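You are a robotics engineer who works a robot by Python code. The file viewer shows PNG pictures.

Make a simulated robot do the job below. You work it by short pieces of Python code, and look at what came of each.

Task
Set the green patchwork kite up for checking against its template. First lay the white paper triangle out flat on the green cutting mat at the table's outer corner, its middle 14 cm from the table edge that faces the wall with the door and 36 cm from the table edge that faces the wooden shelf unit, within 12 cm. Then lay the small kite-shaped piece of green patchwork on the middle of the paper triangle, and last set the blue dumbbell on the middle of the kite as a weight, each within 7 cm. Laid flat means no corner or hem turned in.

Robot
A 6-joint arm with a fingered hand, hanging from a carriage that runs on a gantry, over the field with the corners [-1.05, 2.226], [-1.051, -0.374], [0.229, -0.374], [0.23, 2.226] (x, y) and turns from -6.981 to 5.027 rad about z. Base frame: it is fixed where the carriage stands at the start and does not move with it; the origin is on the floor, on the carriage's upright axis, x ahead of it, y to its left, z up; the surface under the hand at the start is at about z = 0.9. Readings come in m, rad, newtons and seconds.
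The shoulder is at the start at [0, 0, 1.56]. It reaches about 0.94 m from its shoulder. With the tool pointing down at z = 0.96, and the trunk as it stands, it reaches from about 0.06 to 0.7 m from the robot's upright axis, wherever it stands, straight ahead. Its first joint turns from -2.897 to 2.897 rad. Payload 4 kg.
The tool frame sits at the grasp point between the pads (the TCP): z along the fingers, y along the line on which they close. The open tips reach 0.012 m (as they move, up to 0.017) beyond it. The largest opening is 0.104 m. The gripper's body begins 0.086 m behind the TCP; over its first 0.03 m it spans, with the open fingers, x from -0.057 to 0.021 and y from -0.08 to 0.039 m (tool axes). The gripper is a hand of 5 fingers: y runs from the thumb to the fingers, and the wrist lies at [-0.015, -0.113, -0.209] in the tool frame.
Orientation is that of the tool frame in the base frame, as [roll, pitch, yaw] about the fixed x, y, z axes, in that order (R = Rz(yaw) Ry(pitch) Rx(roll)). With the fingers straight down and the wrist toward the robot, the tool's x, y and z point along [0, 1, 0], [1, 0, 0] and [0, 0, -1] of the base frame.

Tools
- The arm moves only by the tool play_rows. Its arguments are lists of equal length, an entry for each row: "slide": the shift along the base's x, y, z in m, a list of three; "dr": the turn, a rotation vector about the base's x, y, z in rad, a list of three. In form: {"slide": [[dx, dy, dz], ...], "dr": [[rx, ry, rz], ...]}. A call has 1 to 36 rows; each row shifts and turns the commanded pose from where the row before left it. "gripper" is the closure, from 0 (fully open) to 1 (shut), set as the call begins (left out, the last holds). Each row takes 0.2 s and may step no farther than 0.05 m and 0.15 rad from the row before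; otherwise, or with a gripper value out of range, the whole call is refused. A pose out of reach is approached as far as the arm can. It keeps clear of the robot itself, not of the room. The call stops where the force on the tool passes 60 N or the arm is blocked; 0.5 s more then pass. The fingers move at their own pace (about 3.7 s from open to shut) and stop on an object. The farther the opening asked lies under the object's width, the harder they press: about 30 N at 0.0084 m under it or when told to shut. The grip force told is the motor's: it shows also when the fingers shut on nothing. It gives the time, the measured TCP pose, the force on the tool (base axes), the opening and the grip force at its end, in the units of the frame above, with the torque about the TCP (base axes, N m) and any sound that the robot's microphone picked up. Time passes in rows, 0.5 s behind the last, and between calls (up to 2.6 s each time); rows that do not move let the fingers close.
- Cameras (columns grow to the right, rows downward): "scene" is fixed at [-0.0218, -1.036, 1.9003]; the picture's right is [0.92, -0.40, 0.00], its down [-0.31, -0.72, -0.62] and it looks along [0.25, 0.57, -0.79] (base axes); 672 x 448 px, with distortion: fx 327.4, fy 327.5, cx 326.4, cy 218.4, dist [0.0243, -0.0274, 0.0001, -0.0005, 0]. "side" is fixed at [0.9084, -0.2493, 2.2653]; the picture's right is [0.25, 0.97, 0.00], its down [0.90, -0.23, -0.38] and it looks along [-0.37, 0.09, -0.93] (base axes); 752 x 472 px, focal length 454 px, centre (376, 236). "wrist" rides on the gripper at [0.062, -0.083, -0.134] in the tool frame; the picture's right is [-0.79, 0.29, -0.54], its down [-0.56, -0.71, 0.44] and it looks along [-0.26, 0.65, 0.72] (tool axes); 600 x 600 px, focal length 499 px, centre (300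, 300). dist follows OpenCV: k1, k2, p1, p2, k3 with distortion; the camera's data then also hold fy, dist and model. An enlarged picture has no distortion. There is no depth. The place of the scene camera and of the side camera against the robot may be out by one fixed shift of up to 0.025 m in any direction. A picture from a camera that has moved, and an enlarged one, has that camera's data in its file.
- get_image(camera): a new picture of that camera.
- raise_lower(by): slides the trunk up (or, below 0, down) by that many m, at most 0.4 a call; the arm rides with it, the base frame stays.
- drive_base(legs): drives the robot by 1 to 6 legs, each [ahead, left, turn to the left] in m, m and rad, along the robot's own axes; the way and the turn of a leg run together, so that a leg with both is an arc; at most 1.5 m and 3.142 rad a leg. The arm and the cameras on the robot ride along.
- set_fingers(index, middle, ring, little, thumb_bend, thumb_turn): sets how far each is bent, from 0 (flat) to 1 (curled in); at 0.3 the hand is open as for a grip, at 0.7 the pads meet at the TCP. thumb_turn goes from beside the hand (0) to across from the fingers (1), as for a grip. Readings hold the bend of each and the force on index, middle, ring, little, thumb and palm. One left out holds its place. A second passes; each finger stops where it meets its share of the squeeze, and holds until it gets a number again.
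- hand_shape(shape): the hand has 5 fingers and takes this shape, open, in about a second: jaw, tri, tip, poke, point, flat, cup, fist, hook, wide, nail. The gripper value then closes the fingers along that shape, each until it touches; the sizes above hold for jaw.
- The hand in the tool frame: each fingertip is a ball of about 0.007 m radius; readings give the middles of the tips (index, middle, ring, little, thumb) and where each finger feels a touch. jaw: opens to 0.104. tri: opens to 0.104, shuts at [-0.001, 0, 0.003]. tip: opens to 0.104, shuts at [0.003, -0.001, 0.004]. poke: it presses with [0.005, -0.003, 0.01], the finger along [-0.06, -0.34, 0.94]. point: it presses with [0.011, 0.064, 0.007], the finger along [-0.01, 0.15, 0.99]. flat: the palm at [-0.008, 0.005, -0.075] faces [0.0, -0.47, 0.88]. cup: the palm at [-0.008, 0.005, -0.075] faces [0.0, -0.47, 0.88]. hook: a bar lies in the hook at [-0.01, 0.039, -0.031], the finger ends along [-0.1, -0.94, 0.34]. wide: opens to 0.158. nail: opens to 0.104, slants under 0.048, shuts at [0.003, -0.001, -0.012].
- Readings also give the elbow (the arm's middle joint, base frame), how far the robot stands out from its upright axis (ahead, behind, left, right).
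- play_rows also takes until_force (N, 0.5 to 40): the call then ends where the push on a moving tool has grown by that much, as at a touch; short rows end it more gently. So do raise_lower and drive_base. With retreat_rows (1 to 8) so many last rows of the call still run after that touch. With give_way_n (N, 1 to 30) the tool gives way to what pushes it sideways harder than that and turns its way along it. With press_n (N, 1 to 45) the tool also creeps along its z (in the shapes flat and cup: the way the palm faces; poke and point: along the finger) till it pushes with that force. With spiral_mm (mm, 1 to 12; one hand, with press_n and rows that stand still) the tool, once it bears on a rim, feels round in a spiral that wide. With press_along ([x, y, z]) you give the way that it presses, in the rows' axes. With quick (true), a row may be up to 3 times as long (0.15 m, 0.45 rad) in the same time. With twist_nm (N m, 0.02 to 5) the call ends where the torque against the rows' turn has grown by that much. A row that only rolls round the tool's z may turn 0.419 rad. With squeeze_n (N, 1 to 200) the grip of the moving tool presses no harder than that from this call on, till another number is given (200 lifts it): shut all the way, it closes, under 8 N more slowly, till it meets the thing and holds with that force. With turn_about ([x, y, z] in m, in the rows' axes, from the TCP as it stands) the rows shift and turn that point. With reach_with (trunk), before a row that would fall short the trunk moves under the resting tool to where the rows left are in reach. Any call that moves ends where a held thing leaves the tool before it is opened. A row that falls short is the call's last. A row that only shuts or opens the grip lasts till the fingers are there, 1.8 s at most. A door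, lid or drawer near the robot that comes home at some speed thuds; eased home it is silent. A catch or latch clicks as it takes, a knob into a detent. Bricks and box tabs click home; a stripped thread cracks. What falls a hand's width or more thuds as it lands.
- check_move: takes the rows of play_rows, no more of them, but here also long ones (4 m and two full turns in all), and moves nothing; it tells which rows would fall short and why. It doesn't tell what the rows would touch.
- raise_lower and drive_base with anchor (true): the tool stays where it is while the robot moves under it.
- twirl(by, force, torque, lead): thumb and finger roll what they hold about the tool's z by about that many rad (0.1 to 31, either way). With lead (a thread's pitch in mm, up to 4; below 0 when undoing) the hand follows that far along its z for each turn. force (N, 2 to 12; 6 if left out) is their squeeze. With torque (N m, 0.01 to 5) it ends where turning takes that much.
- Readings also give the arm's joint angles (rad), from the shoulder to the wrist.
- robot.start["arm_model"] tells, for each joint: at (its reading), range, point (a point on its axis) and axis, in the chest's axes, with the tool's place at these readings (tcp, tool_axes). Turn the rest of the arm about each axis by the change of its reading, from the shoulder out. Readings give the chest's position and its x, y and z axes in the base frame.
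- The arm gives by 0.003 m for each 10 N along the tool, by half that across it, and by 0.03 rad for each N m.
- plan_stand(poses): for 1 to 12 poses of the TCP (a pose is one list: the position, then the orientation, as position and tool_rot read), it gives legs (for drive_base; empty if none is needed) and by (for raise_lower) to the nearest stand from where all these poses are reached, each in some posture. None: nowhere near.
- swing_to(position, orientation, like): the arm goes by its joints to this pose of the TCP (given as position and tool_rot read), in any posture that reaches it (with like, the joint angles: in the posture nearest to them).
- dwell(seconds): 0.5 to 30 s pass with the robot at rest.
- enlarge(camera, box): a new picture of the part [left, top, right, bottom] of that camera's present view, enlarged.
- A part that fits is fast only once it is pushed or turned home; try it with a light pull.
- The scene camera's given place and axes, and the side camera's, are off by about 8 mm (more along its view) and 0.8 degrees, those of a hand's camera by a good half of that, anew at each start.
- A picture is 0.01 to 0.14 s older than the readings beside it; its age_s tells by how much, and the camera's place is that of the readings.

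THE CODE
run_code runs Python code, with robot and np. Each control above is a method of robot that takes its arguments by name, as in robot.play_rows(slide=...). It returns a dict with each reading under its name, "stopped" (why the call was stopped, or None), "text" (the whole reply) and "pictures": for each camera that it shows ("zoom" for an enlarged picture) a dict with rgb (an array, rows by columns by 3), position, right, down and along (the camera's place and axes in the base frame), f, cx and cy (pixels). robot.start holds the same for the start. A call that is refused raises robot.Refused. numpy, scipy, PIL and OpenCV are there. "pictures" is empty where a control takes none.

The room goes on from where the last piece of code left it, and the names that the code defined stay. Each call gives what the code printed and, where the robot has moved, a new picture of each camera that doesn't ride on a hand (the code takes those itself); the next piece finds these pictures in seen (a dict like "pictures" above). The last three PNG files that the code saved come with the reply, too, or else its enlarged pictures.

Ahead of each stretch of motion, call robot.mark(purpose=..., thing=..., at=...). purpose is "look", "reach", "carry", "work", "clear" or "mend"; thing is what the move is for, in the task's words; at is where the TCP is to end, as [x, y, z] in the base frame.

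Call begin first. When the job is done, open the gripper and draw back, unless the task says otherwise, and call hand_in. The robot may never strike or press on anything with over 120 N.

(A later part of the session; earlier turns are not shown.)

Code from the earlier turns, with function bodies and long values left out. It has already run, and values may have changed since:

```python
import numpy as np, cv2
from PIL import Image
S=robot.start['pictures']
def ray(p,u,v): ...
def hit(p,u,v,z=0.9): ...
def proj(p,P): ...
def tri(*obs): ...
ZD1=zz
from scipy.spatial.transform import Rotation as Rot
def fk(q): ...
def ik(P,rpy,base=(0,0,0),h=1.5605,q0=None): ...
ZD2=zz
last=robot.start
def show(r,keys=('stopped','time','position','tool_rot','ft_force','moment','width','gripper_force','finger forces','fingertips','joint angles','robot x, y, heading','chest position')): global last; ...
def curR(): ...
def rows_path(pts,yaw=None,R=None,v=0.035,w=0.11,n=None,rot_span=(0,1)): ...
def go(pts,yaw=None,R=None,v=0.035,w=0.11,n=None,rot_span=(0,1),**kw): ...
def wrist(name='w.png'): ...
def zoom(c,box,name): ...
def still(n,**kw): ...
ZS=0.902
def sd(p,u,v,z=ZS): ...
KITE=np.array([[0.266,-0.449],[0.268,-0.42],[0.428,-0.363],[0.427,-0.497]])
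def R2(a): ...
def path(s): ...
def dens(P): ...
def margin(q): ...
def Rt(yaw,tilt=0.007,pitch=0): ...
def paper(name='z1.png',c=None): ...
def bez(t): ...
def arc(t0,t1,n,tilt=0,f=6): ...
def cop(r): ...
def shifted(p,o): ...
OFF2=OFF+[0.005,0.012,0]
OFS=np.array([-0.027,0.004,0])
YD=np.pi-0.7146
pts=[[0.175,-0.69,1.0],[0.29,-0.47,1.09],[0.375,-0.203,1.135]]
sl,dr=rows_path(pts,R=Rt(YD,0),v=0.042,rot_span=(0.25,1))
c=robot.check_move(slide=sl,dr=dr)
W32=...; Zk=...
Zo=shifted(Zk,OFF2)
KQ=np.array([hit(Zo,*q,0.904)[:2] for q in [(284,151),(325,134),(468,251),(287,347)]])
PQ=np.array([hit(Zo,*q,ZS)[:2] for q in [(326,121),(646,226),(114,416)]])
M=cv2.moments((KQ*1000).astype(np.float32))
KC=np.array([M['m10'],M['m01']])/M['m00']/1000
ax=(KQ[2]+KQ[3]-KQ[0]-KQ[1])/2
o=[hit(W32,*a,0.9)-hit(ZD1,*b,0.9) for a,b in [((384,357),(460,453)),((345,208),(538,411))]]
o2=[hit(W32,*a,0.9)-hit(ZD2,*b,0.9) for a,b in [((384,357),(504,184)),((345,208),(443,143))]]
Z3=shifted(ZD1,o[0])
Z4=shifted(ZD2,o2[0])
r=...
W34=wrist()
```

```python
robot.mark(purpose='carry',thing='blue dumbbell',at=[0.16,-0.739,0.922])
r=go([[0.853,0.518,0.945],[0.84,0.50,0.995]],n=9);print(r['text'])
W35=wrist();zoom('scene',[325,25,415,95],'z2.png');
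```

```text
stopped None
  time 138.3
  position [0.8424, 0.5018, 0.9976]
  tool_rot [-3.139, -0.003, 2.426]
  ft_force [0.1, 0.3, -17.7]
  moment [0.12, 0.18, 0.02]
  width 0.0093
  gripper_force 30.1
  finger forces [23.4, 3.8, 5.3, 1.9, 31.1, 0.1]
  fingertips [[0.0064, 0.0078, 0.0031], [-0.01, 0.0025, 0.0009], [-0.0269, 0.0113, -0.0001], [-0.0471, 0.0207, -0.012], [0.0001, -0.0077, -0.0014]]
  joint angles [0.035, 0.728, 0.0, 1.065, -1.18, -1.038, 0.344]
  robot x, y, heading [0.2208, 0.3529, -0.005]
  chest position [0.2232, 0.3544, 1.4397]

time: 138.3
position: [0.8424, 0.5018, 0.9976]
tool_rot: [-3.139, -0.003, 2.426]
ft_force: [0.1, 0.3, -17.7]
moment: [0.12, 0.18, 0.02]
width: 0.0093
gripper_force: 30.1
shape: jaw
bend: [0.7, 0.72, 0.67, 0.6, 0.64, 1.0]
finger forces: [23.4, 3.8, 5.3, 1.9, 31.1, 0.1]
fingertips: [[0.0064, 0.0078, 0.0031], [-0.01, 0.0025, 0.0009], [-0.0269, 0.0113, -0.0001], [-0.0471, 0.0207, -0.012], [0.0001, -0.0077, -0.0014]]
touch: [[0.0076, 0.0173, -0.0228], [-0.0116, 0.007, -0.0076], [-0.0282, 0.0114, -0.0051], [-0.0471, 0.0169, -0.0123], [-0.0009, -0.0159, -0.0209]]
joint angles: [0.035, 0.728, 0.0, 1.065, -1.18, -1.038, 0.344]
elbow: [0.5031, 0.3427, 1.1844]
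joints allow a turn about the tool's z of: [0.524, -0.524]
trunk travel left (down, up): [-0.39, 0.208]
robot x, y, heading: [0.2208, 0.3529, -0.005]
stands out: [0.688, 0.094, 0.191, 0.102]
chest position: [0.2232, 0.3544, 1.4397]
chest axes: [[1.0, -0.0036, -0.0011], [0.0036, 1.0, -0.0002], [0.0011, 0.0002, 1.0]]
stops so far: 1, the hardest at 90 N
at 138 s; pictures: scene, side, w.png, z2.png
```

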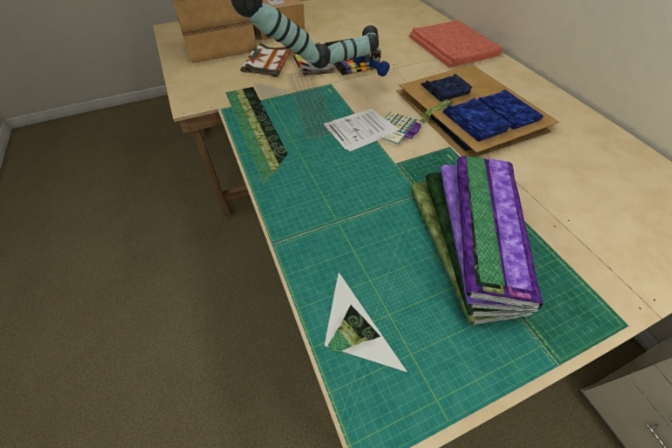

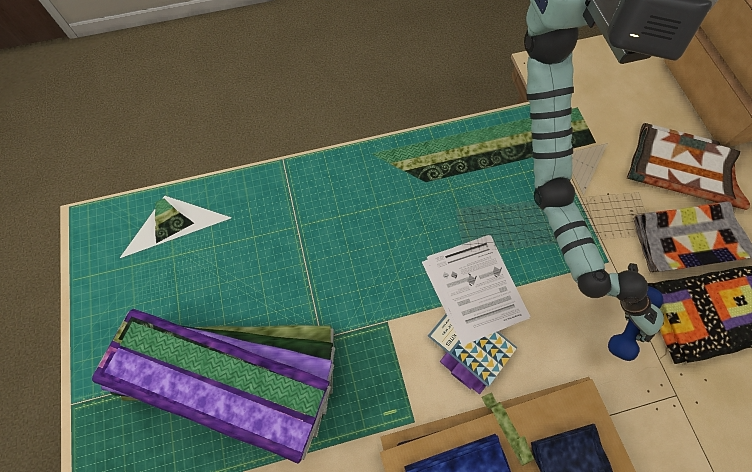

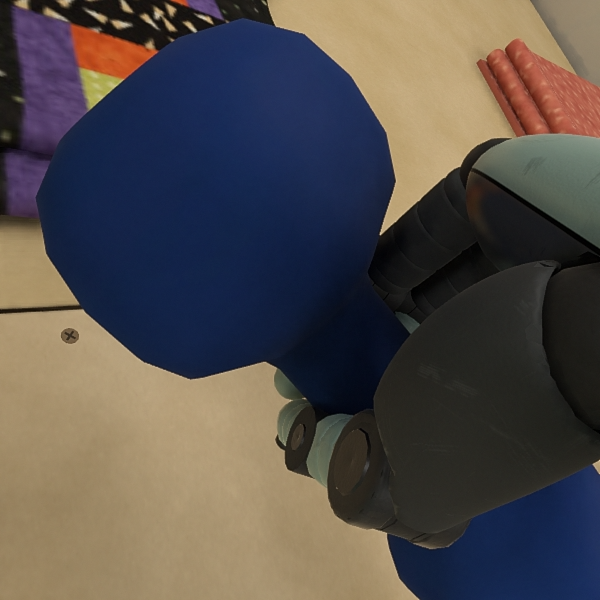

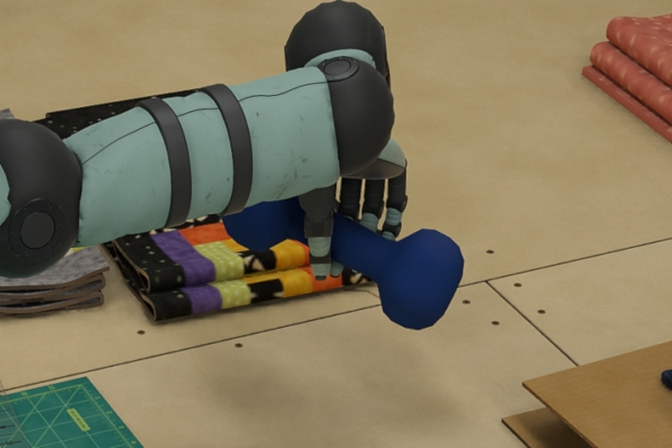

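```python
def bluemask(p):
    im=p['rgb'].astype(int);return ((im[...,2]>im[...,0]+20)&(im[...,2]>im[...,1]+12))
def head(p,rad=0.0385):
    m=bluemask(p);m[:,400:]=0;m[395:]=0
    yy,xx=np.nonzero(m);return xx.mean(),yy.mean(),m.sum()
W36=wrist();print(head(W34),head(W35),head(W36))
def sphere(p,pts,rad):
    D=np.array([ray(p,*q)[1] for q in pts]);n=np.linalg.lstsq(D,np.ones(len(D)),rcond=None)[0];c=1/np.linalg.norm(n)
    return p['position']+n*c*rad/np.sqrt(1-c*c)
for rad in (0.037,0.04):
    c0=sphere(W34,[(110,98),(165,95),(240,130),(285,185),(135,409),(75,400),(0,345),(0,200),(45,143)],rad)
    c1=sphere(W36,[(240,18),(305,33),(355,75),(395,180),(190,378),(140,362),(80,310),(37,200),(50,153),(175,40)],rad)
    print(rad,c0,curR().inv().apply(c1-last['position']))
for b in [(0.223,0.354,0)]:
    q=np.array(last['joint angles'])
    for t in np.linspace(0,1,9):
        P=np.array([0.842,0.502,1.0])*(1-t)+np.array([0.223+0.20,0.354-0.48,1.02])*t
        q,e,zs=ik(P,[np.pi,0,2.426+(0.29-2.426)*t],b,1.44,q);print(P,q,round(e,4),round(margin(q),2))
    print(ik([0.423,-0.126,0.915],[np.pi,0,0.29],b,1.44,q))
```

```text
(np.float64(157.11621300135118), np.float64(253.61780092619324), np.int64(86591)) (np.float64(218.79757565237517), np.float64(202.6781133676638), np.int64(103698)) (np.float64(217.4576759708738), np.float64(202.28381940230582), np.int64(105472))
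0.037 [0.8024 0.554  0.9487] [ 0.0551 -0.0049 -0.0544]
0.04 [0.8064 0.5587 0.9404] [ 0.0547  0.0017 -0.048 ]
[0.842 0.502 1.   ] [ 0.0362  0.7248  0.      1.0748 -1.1903 -1.0424  0.3574] 0.0 0.28
[0.7896 0.4235 1.0025] [ 0.1742  0.5419  0.      1.4656 -1.4353 -1.138   0.7702] 0.0 0.03
[0.7372 0.345  1.005 ] [ 0.3208  0.3654  0.      1.7449 -1.4661 -1.2031  0.9337] 0.0161 0.0
[0.6849 0.2665 1.0075] [ 0.4986  0.2249  0.      1.9445 -1.4661 -1.2532  1.0224] 0.0258 0.0
[0.6325 0.188  1.01  ] [ 0.7018  0.1378  0.      2.0642 -1.4661 -1.2896  1.0806] 0.03 0.0
[0.5801 0.1095 1.0125] [ 0.9112  0.1105  0.      2.1095 -1.4661 -1.3224  1.1292] 0.0304 0.0
[0.5278 0.031  1.015 ] [ 1.1017  0.1453  0.      2.0849 -1.4661 -1.3657  1.1898] 0.0271 0.0
[ 0.4754 -0.0475  1.0175] [ 1.2568  0.2371  0.      1.9941 -1.4661 -1.4298  1.2759] 0.0187 0.0
[ 0.423 -0.126  1.02 ] [ 1.3351  0.2784  0.      1.9117 -0.9003 -1.5292  0.8566] 0.0 0.48
(array([ 1.1379,  0.1285,  0.    ,  1.7204,  0.2379, -1.1983, -0.1077]), 4.5517450320286244e-10, [1.072, 1.103, 1.124])
at 138 s; pictures: w.png
```

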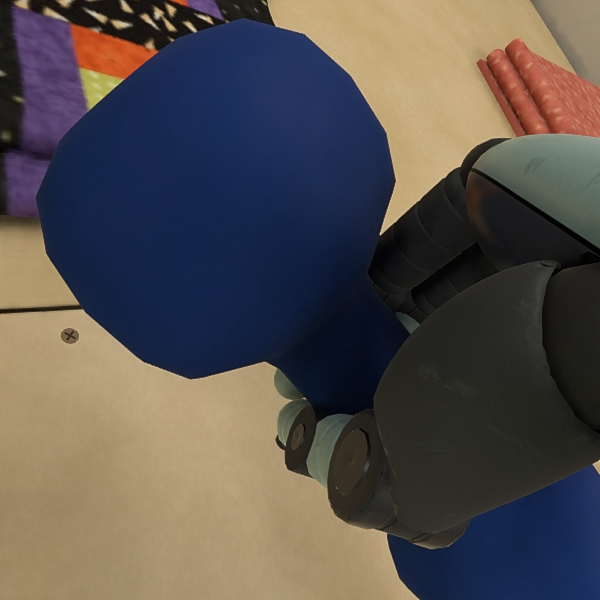

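```python
B=np.array(last['chest position'][:2])
pts=[[*(B+r_*np.array([np.cos(np.radians(a_)),np.sin(np.radians(a_))])),1.0] for r_,a_ in [(0.57,0),(0.53,-25),(0.53,-50),(0.55,-70)]]
sl,dr=rows_path(pts,R=Rt(0.29,0),n=30,rot_span=(0,0.92))
P=np.array(last['position']);Rr=curR();q=np.array(last['joint angles']);mm=9;ee=0;dq=0
for s_,d_ in zip(sl,dr):
    P=P+s_;Rr=Rot.from_rotvec(d_)*Rr;q2,e,zs=ik(P,Rr.as_euler('xyz'),(*B,0),1.44,q);dq=max(dq,np.abs(q2-q).max());q=q2;mm=min(mm,margin(q));ee=max(ee,e)
print(mm,ee,dq,q,zs)
c=robot.check_move(slide=sl,dr=dr);print(c['text'])
GOAL=KQ.mean(0)+0.016*np.array([np.cos(0.29),np.sin(0.29)]);print(GOAL)
if 'would fall short' not in c['text'] and mm>0.08 and dq<0.4:
    r=robot.play_rows(slide=sl,dr=dr);show(r)
    if r['stopped'] is None and r['ft_force'][2]<-14:
        d=GOAL-np.array(r['position'][:2]);show(robot.drive_base(legs=[[float(d[0]),float(d[1]),0]]))
W37=wrist();print(head(W37));Zk=zoom('side',[100,160,240,270],'z1.png');Zsc=zoom('scene',[300,265,440,380],'z2.png')
```

```text
0.020517806863164845 4.61051239360743e-08 1.3283294909917882 [ 1.1492  0.2862  0.      1.7917  0.5339 -1.4148 -0.4231] [1.09, 1.177, 1.209]
every row is in reach
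fingertips at the last pose, as now bent (base frame): [[0.418, -0.169, 0.996], [0.401, -0.169, 0.998], [0.387, -0.182, 0.999], [0.371, -0.198, 1.012], [0.408, -0.156, 1.0]]
[ 0.1637 -0.7382]
(np.float64(217.38394317977622), np.float64(202.29094829624447), np.int64(105737))
at 138 s; pictures: scene, side, w.png, z1.png, z2.png
```

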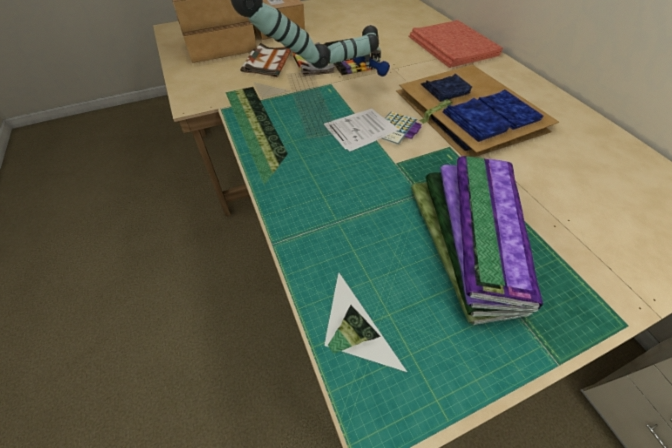

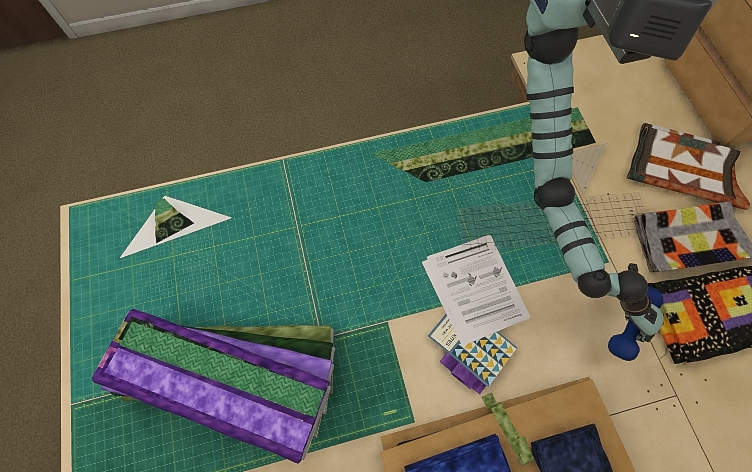

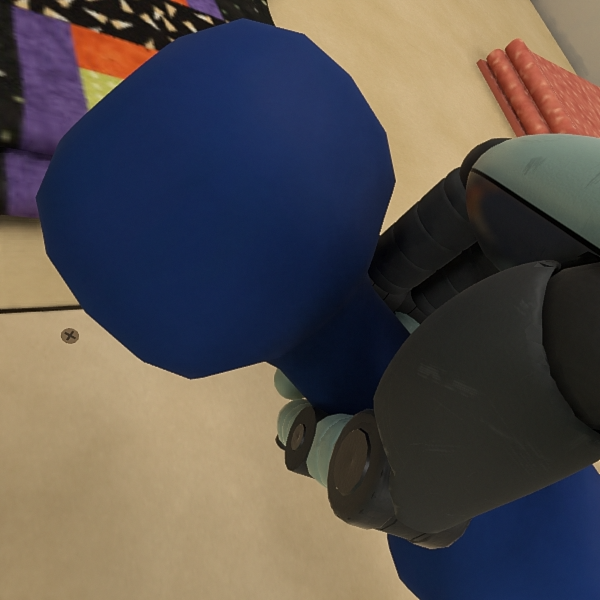

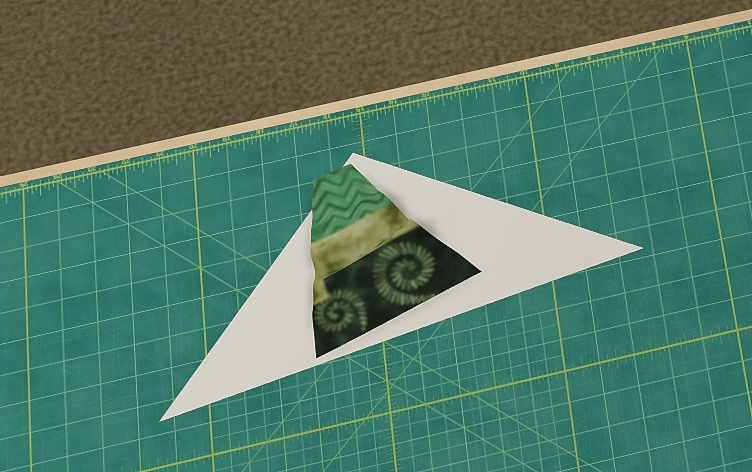

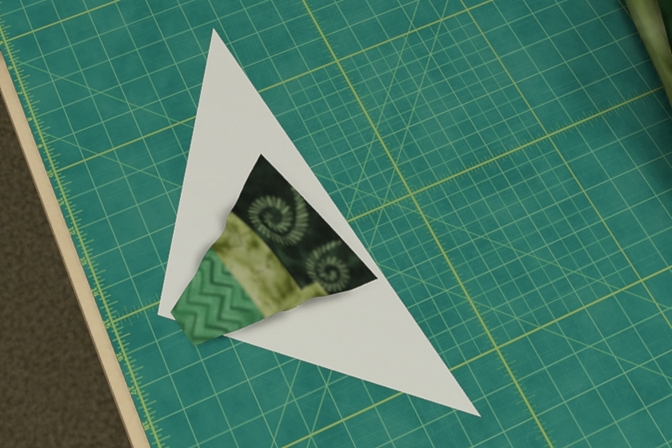

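```python
def evalpath(sl,dr):
    P=np.array(last['position']);Rr=curR();q=np.array(last['joint angles']);mm=9;ee=0;dq=0;xm=0
    for s_,d_ in zip(sl,dr):
        P=P+s_;Rr=Rot.from_rotvec(d_)*Rr;q2,e,zs=ik(P,Rr.as_euler('xyz'),(*last['chest position'][:2],0),last['chest position'][2],q);dq=max(dq,np.abs(q2-q).max());q=q2;mm=min(mm,margin(q));ee=max(ee,e)
        xm=max(xm,(P+Rr.apply([-0.085,0,0]))[0]+0.045)
    print('margin',mm,'err',ee,'dq',dq,'xmax',xm,q,zs);return mm,ee,dq
pts=[[*(B+r_*np.array([np.cos(np.radians(a_)),np.sin(np.radians(a_))])),z_] for r_,a_,z_ in [(0.60,0,0.997),(0.595,-25,0.993),(0.595,-50,0.99),(0.595,-70,0.985)]]
sl,dr=rows_path(pts,R=Rt(0.29,0),n=30)
mm,ee,dq=evalpath(sl,dr)
c=robot.check_move(slide=sl,dr=dr);print(c['text'])
if 'would fall short' not in c['text'] and mm>0.08 and dq<0.3:
    r=robot.play_rows(slide=sl,dr=dr);show(r)
    if r['stopped'] is None and r['ft_force'][2]<-14:
        d=GOAL-np.array(r['position'][:2]);show(robot.drive_base(legs=[[float(d[0]),float(d[1]),0]]))
W37=wrist();print(head(W37));Zk=zoom('side',[100,160,240,270],'z1.png');Zsc=zoom('scene',[300,265,440,380],'z2.png')
```

```text
margin 0.19068015392229887 err 2.932515647771363e-09 dq 0.10988737755304351 xmax 0.9481797867406552 [ 1.2103  0.3646  0.      1.6101  0.1765 -1.3264 -0.1149] [1.102, 1.164, 1.194]
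every row is in reach
fingertips at the last pose, as now bent (base frame): [[0.433, -0.211, 0.981], [0.417, -0.211, 0.984], [0.403, -0.225, 0.985], [0.387, -0.24, 0.997], [0.423, -0.199, 0.985]]
  stopped None
  time 144.9
  position [0.4298, -0.2035, 0.9842]
  tool_rot [3.133, -0.009, 0.29]
  ft_force [-0.1, 0.6, -17.6]
  moment [0.08, -0.23, 0.04]
  width 0.0093
  gripper_force 30.5
  finger forces [23.0, 4.1, 5.5, 1.8, 31.2, 0.0]
  fingertips [[0.0064, 0.0078, 0.0031], [-0.01, 0.0025, 0.0009], [-0.0269, 0.0113, -0.0001], [-0.0474, 0.0199, -0.0124], [0.0001, -0.0077, -0.0014]]
  joint angles [1.218, 0.36, 0.0, 1.613, 0.108, -1.316, -0.052]
  robot x, y, heading [0.2208, 0.3529, -0.005]
  chest position [0.2229, 0.3556, 1.4404]

  stopped None
  time 148.4
  position [0.1592, -0.7349, 0.9847]
  tool_rot [3.141, 0.004, 0.29]
  ft_force [-0.2, 0.3, -17.5]
  moment [0.09, -0.22, 0.03]
  width 0.0093
  gripper_force 30.2
  finger forces [22.9, 4.2, 5.8, 1.7, 31.1, 0.0]
  fingertips [[0.0064, 0.0078, 0.0031], [-0.01, 0.0025, 0.0009], [-0.0269, 0.0113, -0.0001], [-0.0474, 0.0199, -0.0124], [0.0001, -0.0077, -0.0014]]
  joint angles [1.197, 0.367, 0.0, 1.607, 0.199, -1.323, -0.134]
  robot x, y, heading [-0.0451, -0.1752, -0.007]
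  chest position [-0.0446, -0.1737, 1.4404]

(np.float64(228.74743048848677), np.float64(207.971432928379), np.int64(98365))
at 148 s; pictures: scene, side, w.png, z1.png, z2.png
```

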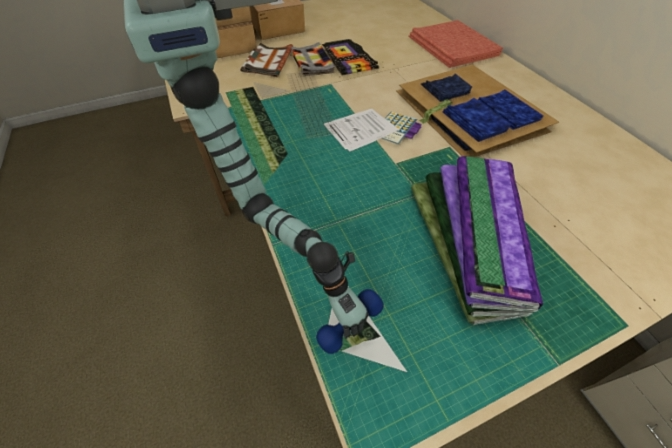

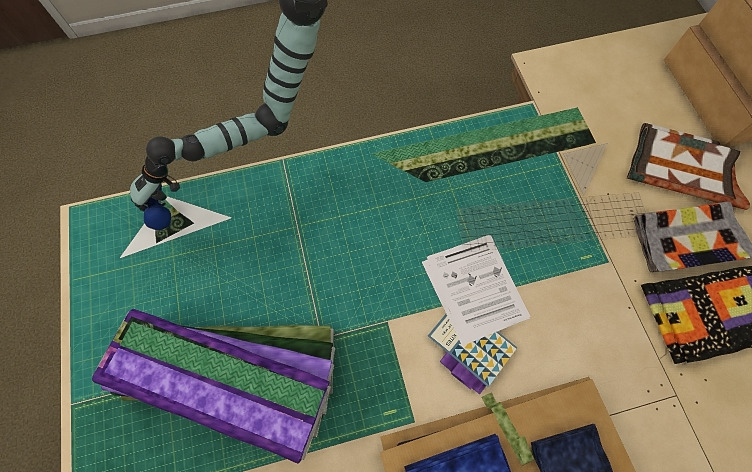

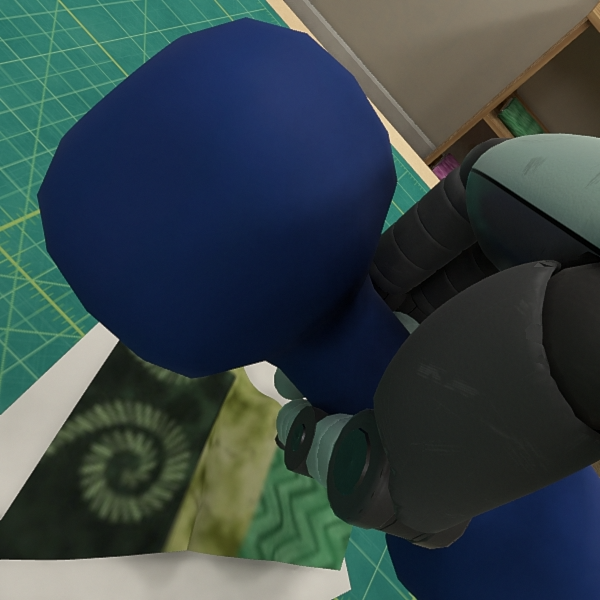

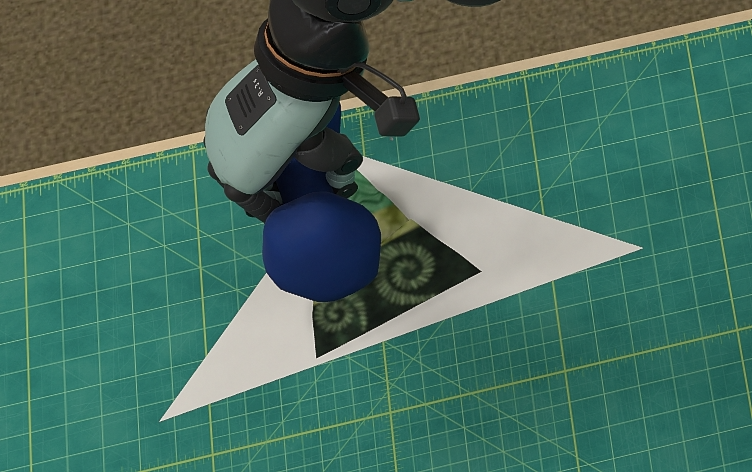

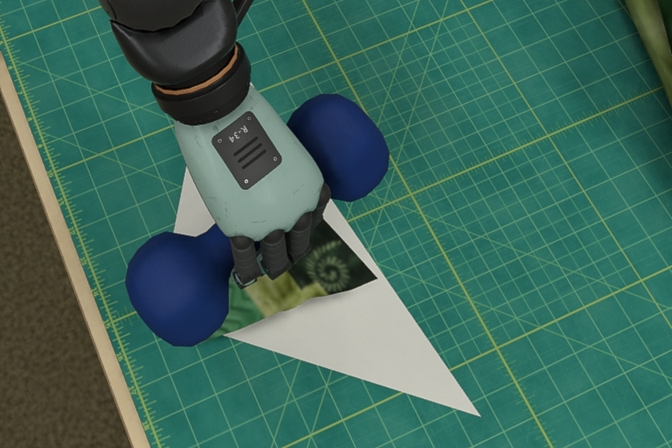

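```python
kw=np.array([hit(W37,*q,0.904)[:2] for q in [(339,570),(120,340)]]);dlt=(kw-KQ[[1,3]]).mean(0);print(kw,dlt)
u=np.array([np.cos(0.29),np.sin(0.29)])
Rp=Rot.from_euler('xyz',[np.pi,0.25,0.29])
print('heads',Rp.apply([0.056,0.002,-0.045]),Rp.apply([-0.084,0,0.006]))
G=KQ.mean(0)+0.5*np.clip(dlt,-0.01,0.01)+0.007*u;print(G)
robot.mark(purpose='carry',thing='blue dumbbell',at=[float(G[0]),float(G[1]),0.917])
sl,dr=rows_path([[*G,0.96],[*G,0.937]],R=Rp,n=8);mm,ee,dq=evalpath(sl,dr)
if ee<1e-4 and dq<0.35:
    r=robot.play_rows(slide=sl,dr=dr);show(r)
    r=robot.play_rows(slide=[[0,0,-0.003]]*3+[[0,0,-0.0015]]*9,dr=[[0,0,0]]*12,until_force=7);show(r)
W38=wrist();Zk=zoom('side',[100,160,240,270],'z1.png');Zsc=zoom('scene',[300,280,420,380],'z2.png')
```

```text
[[ 0.0732 -0.7443]
 [ 0.222  -0.7441]] [-0.0095  0.0229]
heads [0.0632 0.0168 0.0297] [-0.0794 -0.0237  0.015 ]
[ 0.1504 -0.7357]
margin 0.6791384261941694 err 3.195475766492099e-08 dq 0.11777190205150606 xmax 0.12084046739750755 [ 1.0352  0.3986  0.      1.4116  0.7869 -1.0732 -0.6695] [1.109, 1.13, 1.143]
  stopped None
  time 151.2
  position [0.15, -0.7377, 0.9382]
  tool_rot [3.14, 0.251, 0.287]
  ft_force [0.1, -0.3, -17.7]
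  moment [0.03, -0.11, -0.03]
  width 0.0093
  gripper_force 30.0
  finger forces [23.5, 4.2, 5.3, 1.5, 30.9, 0.1]
  fingertips [[0.0064, 0.0078, 0.0031], [-0.01, 0.0025, 0.0009], [-0.0269, 0.0113, -0.0001], [-0.0474, 0.0199, -0.0124], [0.0014, -0.0086, -0.0011]]
  joint angles [1.03, 0.401, 0.0, 1.414, 0.798, -1.075, -0.679]
  robot x, y, heading [-0.0452, -0.1756, -0.007]
  chest position [-0.0447, -0.1741, 1.4404]

  stopped None
  time 153.9
  position [0.1473, -0.7389, 0.9151]
  tool_rot [3.14, 0.251, 0.287]
  ft_force [0.3, 0.2, -16.8]
  moment [0.02, -0.1, 0.02]
  width 0.0093
  gripper_force 29.7
  finger forces [23.6, 4.1, 5.1, 1.5, 31.0, 0.0]
  fingertips [[0.0064, 0.0078, 0.0031], [-0.01, 0.0025, 0.0009], [-0.0269, 0.0113, -0.0001], [-0.0474, 0.0199, -0.0124], [0.0014, -0.0086, -0.0011]]
  joint angles [1.044, 0.384, 0.0, 1.365, 0.702, -1.028, -0.585]
  robot x, y, heading [-0.0452, -0.1756, -0.007]
  chest position [-0.0448, -0.1741, 1.4404]
at 154 s; pictures: scene, side, w.png, z1.png, z2.png
```

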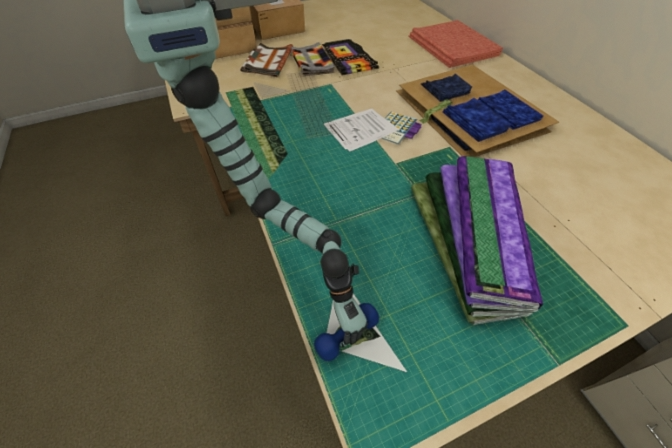

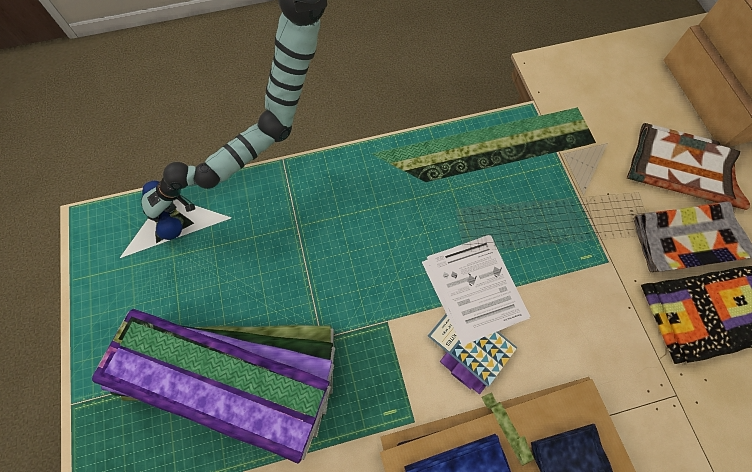

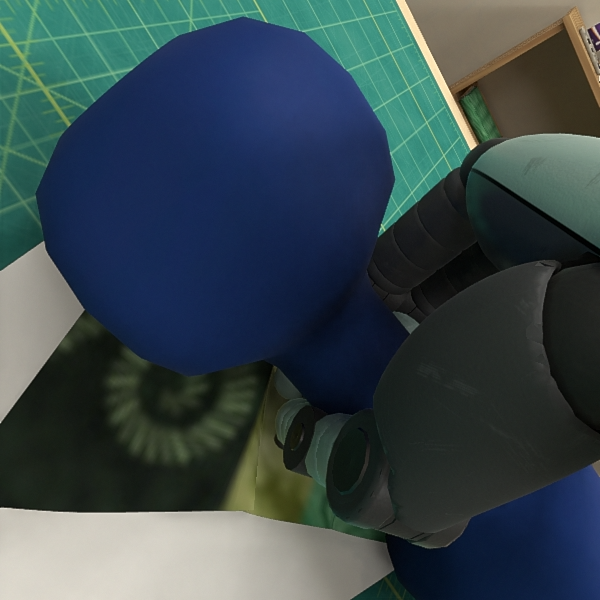

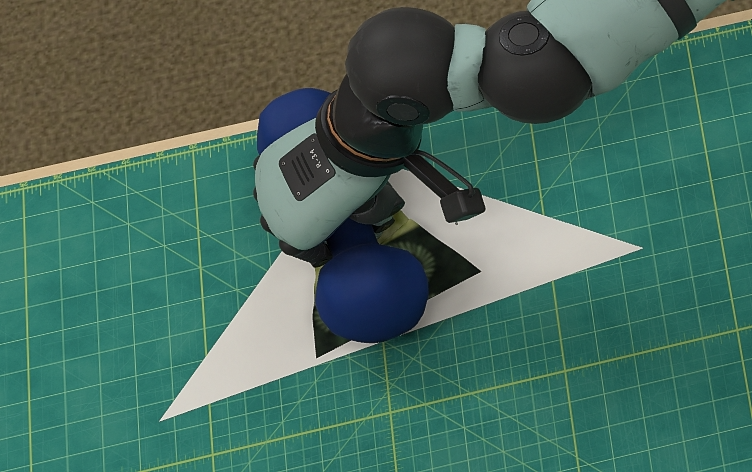

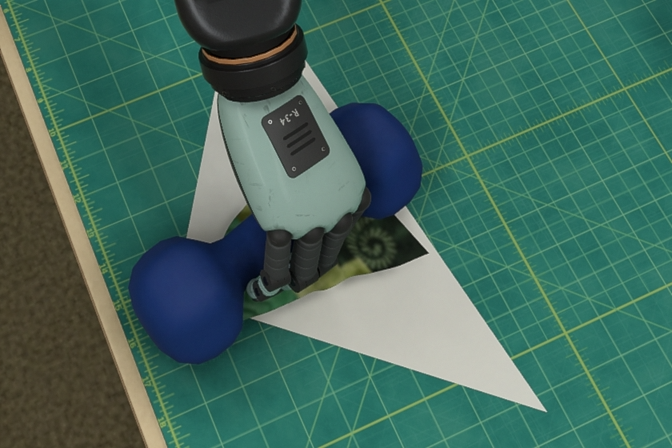

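```python
Zo=shifted(Zk,OFF2);Zq=shifted(Zsc,OFS)
oq=np.r_[KQ[3]-hit(Zq,428,253,0.904)[:2],0];Zq=shifted(Zq,oq)
tm=(KQ[0]+KQ[1])/2;hm=(KQ[2]+KQ[3])/2;print('tip mid',tm,'hem mid',hm,oq)
print(tri((Zo,372,293),(Zq,370,160)))
for zc in (0.936,0.941): print(hit(Zo,372,293,zc),hit(Zo,307,136,zc),hit(Zq,370,160,zc),hit(Zq,187,299,zc))
```

```text
tip mid [ 0.0814 -0.7628] hem mid [ 0.2154 -0.7227] [0.0034 0.0056 0.    ]
(array([ 0.2172, -0.7262,  0.948 ]), [0.0015795950546374812, 0.0015795950546375309])
[ 0.2097 -0.7295  0.936 ] [ 0.0648 -0.7669  0.936 ] [ 0.2215 -0.7237  0.936 ] [ 0.0719 -0.7585  0.936 ]
[ 0.2124 -0.7276  0.941 ] [ 0.068  -0.7649  0.941 ] [ 0.2201 -0.7253  0.941 ] [ 0.0713 -0.7599  0.941 ]
at 154 s; pictures: none, as the robot has not moved
```

```python
r=robot.play_rows(slide=[[0.002,0,0.0015],[0.0025,0,0],[0.001,0,-0.0015]],dr=[[0,0,0]]*3,until_force=7);show(r)
robot.mark(purpose='clear',thing='blue dumbbell',at=[0.2,-0.62,1.12])
r=robot.play_rows(slide=[[0,0,0.0001]]*4+[[0,0,0.002]]*4,dr=[[0,0,0]]*8,gripper=0.38);show(r)
W39=wrist();Zk=zoom('side',[100,160,240,270],'z1.png');Zsc=zoom('scene',[300,280,420,380],'z2.png')
```

```text
stopped None
  time 155.0
  position [0.1549, -0.7371, 0.9156]
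  tool_rot [3.14, 0.251, 0.287]
  ft_force [0.3, 0.0, -17.5]
  moment [0.03, -0.08, 0.0]
  width 0.0093
  gripper_force 29.9
  finger forces [23.9, 4.1, 4.9, 1.5, 30.8, 0.1]
  fingertips [[0.0064, 0.0078, 0.0031], [-0.01, 0.0025, 0.0009], [-0.0269, 0.0113, -0.0001], [-0.0474, 0.0199, -0.0124], [0.0014, -0.0086, -0.0011]]
  joint angles [1.03, 0.393, 0.0, 1.353, 0.714, -1.023, -0.581]
  robot x, y, heading [-0.0452, -0.1756, -0.007]
  chest position [-0.0448, -0.1741, 1.4404]

  stopped None
  time 158.6
  position [0.1541, -0.7381, 0.9238]
  tool_rot [3.138, 0.252, 0.291]
  ft_force [-0.9, -0.5, -0.3]
  moment [0.02, -0.01, 0.03]
  width 0.0652
  gripper_force 0.0
  finger forces [0.0, 0.0, 0.0, 0.0, 0.0, 0.0]
  fingertips [[0.009, 0.0378, 0.0035], [-0.0098, 0.0396, 0.0046], [-0.0283, 0.0389, 0.002], [-0.0511, 0.0394, -0.011], [0.0006, -0.0406, 0.0036]]
  joint angles [1.03, 0.389, 0.0, 1.382, 0.735, -1.042, -0.614]
  robot x, y, heading [-0.0452, -0.1756, -0.007]
  chest position [-0.0447, -0.1769, 1.4402]
at 159 s; pictures: scene, side, w.png, z1.png, z2.png
```

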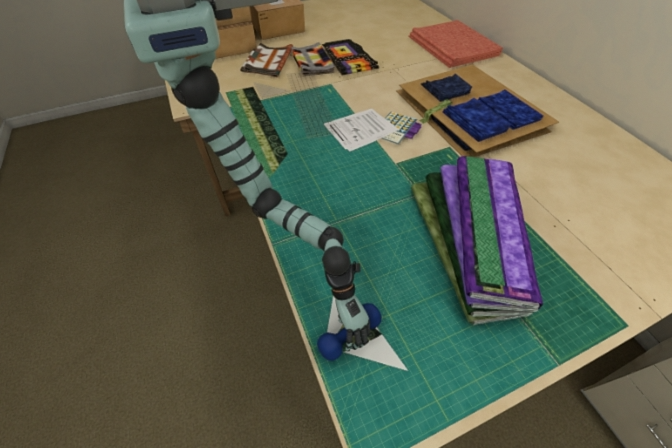

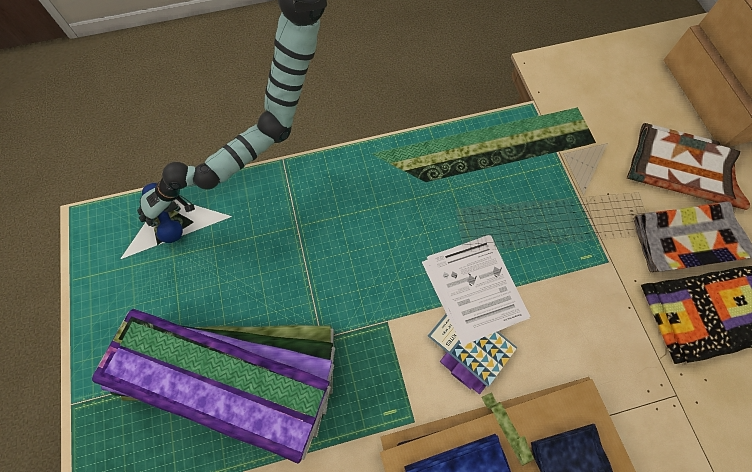

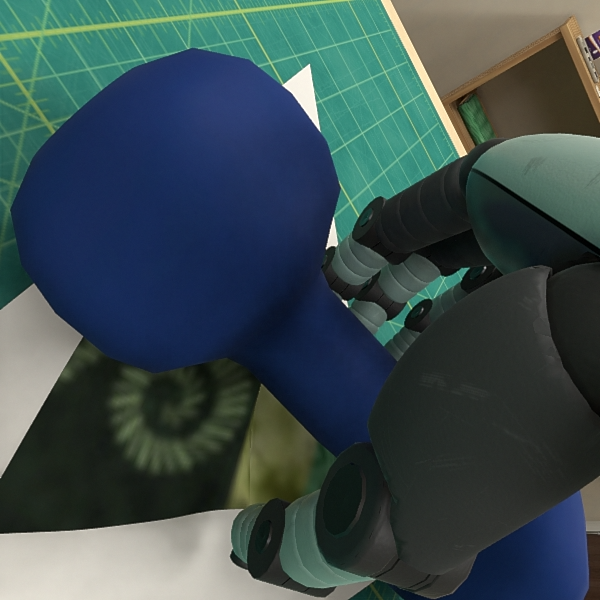

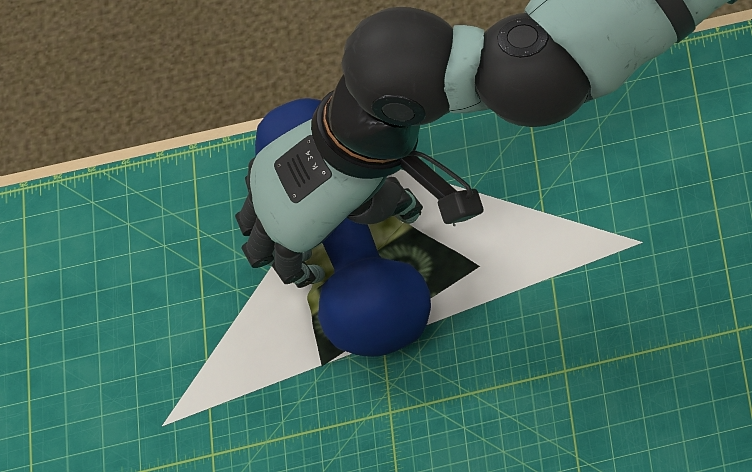

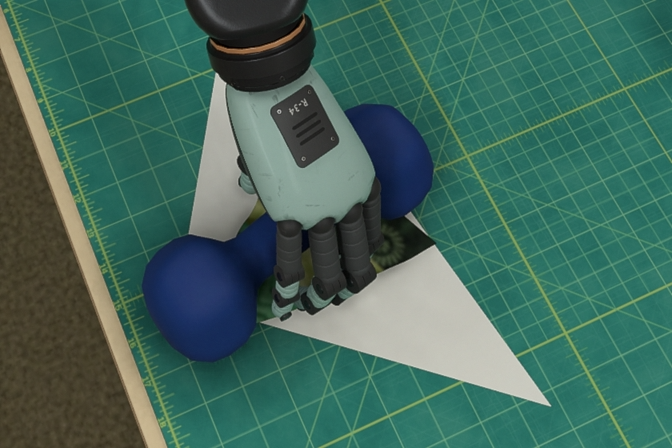

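```python
W40=wrist('w0.png');a,b=head(W39),head(W40);print(a,b)
if abs(a[0]-b[0])<5 and abs(a[1]-b[1])<5:
    p0=np.array(last['position'])
    sl,dr=rows_path([p0+[0.004,0.001,0.07],[0.21,-0.735,1.05],[0.32,-0.69,1.085]],R=Rt(0.55,0),n=10,rot_span=(0.3,1));mm,ee,dq=evalpath(sl,dr)
    c=robot.check_move(slide=sl,dr=dr);print(c['text'])
    if ee<1e-4 and dq<0.4 and 'would fall short' not in c['text']:
        robot.mark(purpose='clear',thing='blue dumbbell',at=[0.32,-0.69,1.085])
        show(robot.play_rows(slide=sl,dr=dr,gripper=0.0))
Zk=zoom('side',[100,160,240,270],'z1.png');Zsc=zoom('scene',[300,265,440,380],'z2.png')
```

```text
(np.float64(196.10297607557712), np.float64(228.20929044272106), np.int64(88069)) (np.float64(196.07488005093572), np.float64(228.13234190599633), np.int64(87954))
margin 0.08869632191271504 err 1.0677739442424667e-08 dq 0.16186719726104404 xmax 0.292535415624942 [ 0.8207  0.6888  0.      1.4832  1.2882 -1.4457 -1.1254] [1.174, 1.282, 1.294]
every row is in reach
fingertips at the last pose, as now bent (base frame): [[0.348, -0.718, 1.081], [0.332, -0.728, 1.081], [0.316, -0.738, 1.084], [0.297, -0.75, 1.097], [0.299, -0.656, 1.082]]
  stopped None
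  time 161.2
  position [0.3192, -0.6894, 1.0853]
  tool_rot [-3.136, -0.006, 0.55]
  ft_force [0.3, 0.4, 0.3]
  moment [-0.04, 0.0, -0.02]
  width 0.096
  gripper_force 0.1
  finger forces [0.0, 0.1, 0.0, 0.0, 0.1, 0.0]
  fingertips [[0.0109, 0.0586, 0.0033], [-0.0096, 0.0588, 0.0041], [-0.0307, 0.0593, 0.0007], [-0.0542, 0.0537, -0.0182], [-0.0001, -0.0585, 0.0009]]
  joint angles [0.815, 0.696, 0.0, 1.477, 1.314, -1.452, -1.15]
  robot x, y, heading [-0.0452, -0.1756, -0.007]
  chest position [-0.0446, -0.1769, 1.4402]
at 161 s; pictures: scene, side, w0.png, z1.png, z2.png
```

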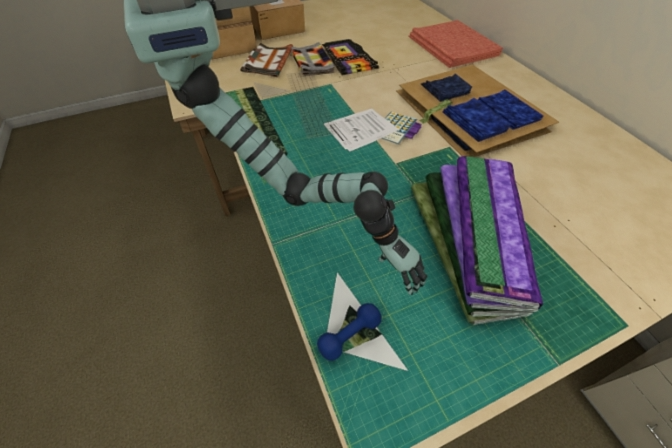

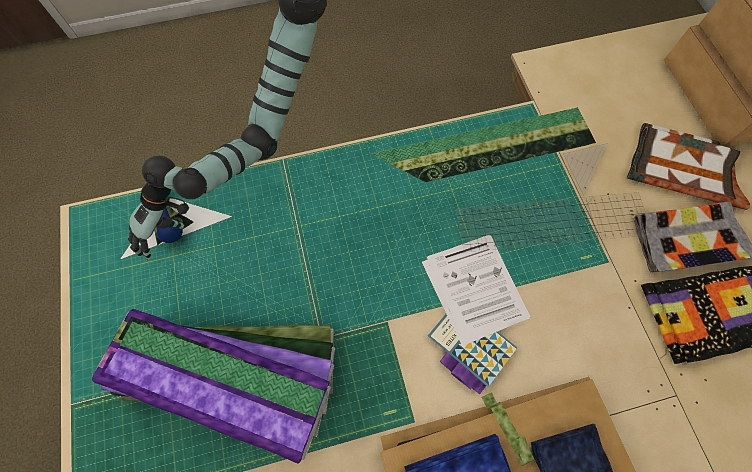

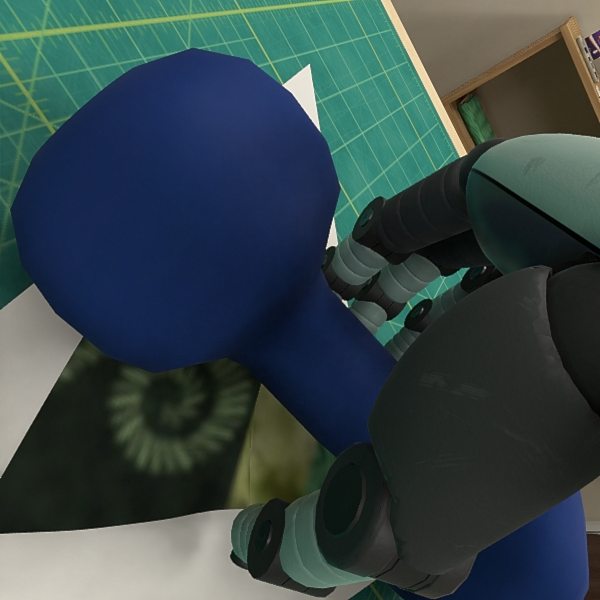

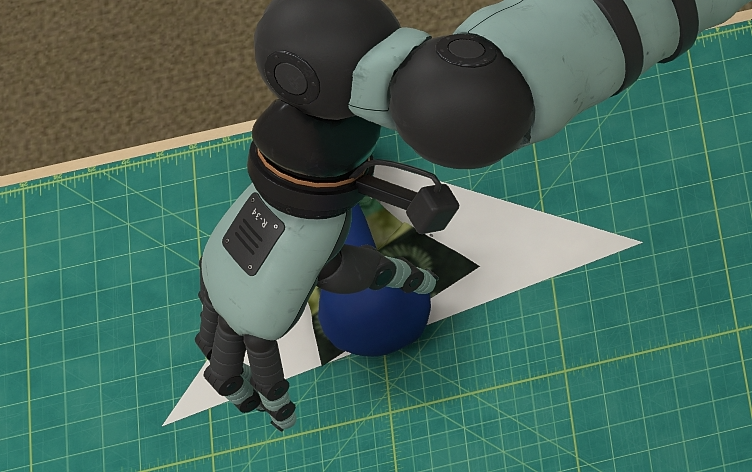

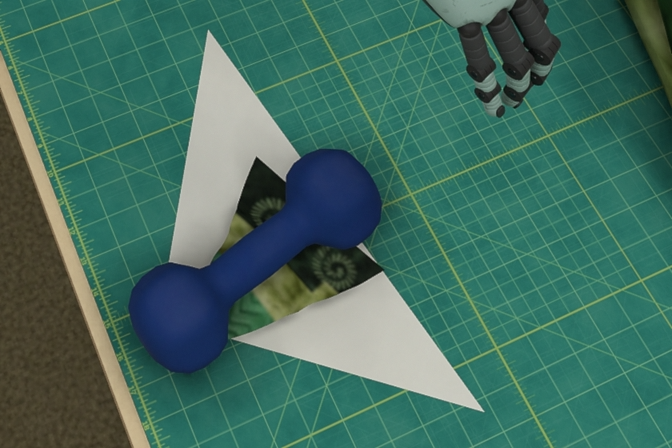

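```python
robot.dwell(seconds=2)
Zf=zoom('scene',[300,265,440,380],'z2.png')
def cen(p):
    yy,xx=np.nonzero(bluemask(p));return xx.mean().round(1),yy.mean().round(1)
print('dumbbell px',cen(Zsc),cen(Zf))
h=lambda q,z=ZS:hit(Zf,*q,z)[:2]
pc=np.mean([h((208,30)),h((484,411)),h((159,317))],0)
e0,e1=h((0,85),0.9),h((137,447),0.9);n=(e1-e0)/np.linalg.norm(e1-e0)
print('paper from door-side edge',abs(n[0]*(pc-e0)[1]-n[1]*(pc-e0)[0]))
ps=np.mean([sd(Zk,642,242),sd(Zk,162,426),sd(Zk,349,153)],0);print('side: from edges',ps[0]-0.0136,ps[1]+1.098)
kq=np.array([h(q,0.904) for q in [(257,157),(383,271),(197,345),(175,320)]]);M=cv2.moments((kq*1000).astype(np.float32));kc=np.array([M['m10'],M['m01']])/M['m00']/1000
dc=(h((334,199),0.937)+h((179,317),0.937))/2
print('kite-paper',np.linalg.norm(kc-pc),'dumbbell-kite',np.linalg.norm(dc-kc))
now=robot.get_image(camera='side')['pictures']['side']['rgb']
df=np.abs(cv2.GaussianBlur(now,(5,5),0).astype(int)-cv2.GaussianBlur(S['side']['rgb'],(5,5),0).astype(int))
Image.fromarray(np.clip(df*3,0,255).astype(np.uint8)).save('diff.png')
```

```text
dumbbell px (np.float64(252.6), np.float64(260.1)) (np.float64(252.6), np.float64(260.1))
paper from door-side edge 0.15819854679204648
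side: from edges 0.15710151825250343 0.3563981470102864
kite-paper 0.016382607941043202 dumbbell-kite 0.015123556929855847
at 166 s; pictures: scene, side, z2.png, diff.png
```

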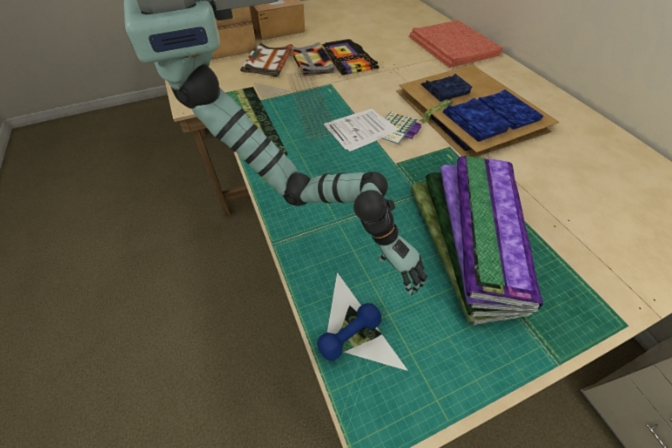

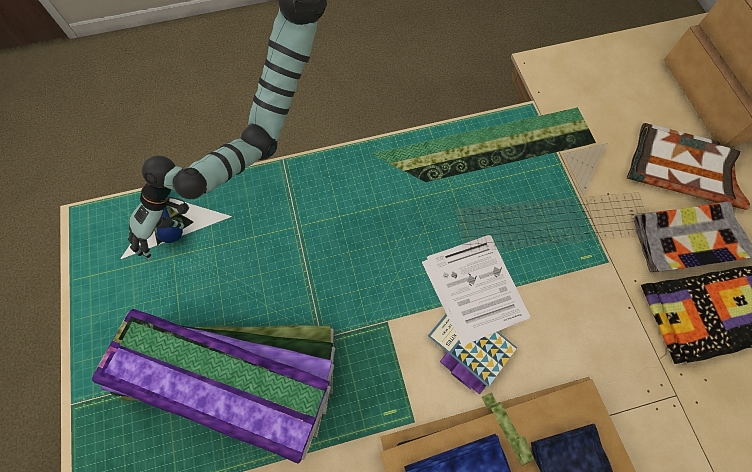

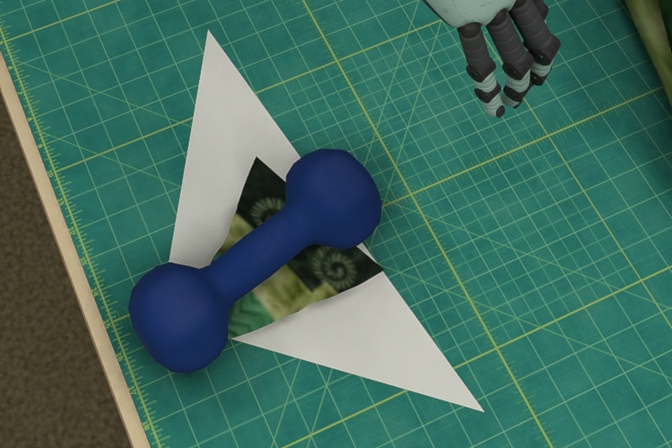

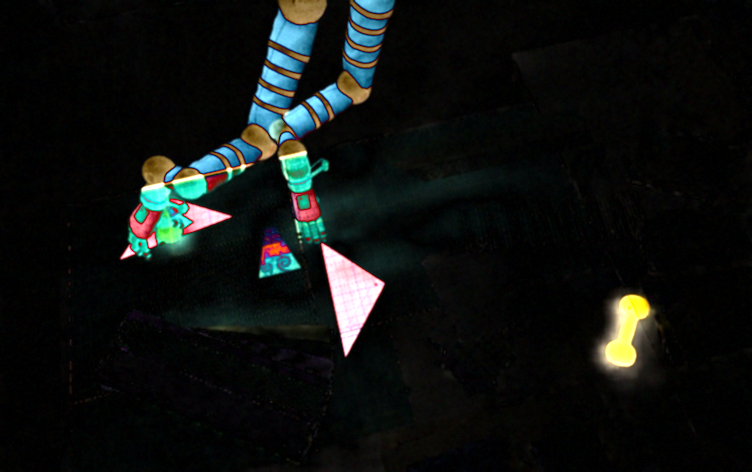

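Request:
hand_in()

```text
Handed in.
```

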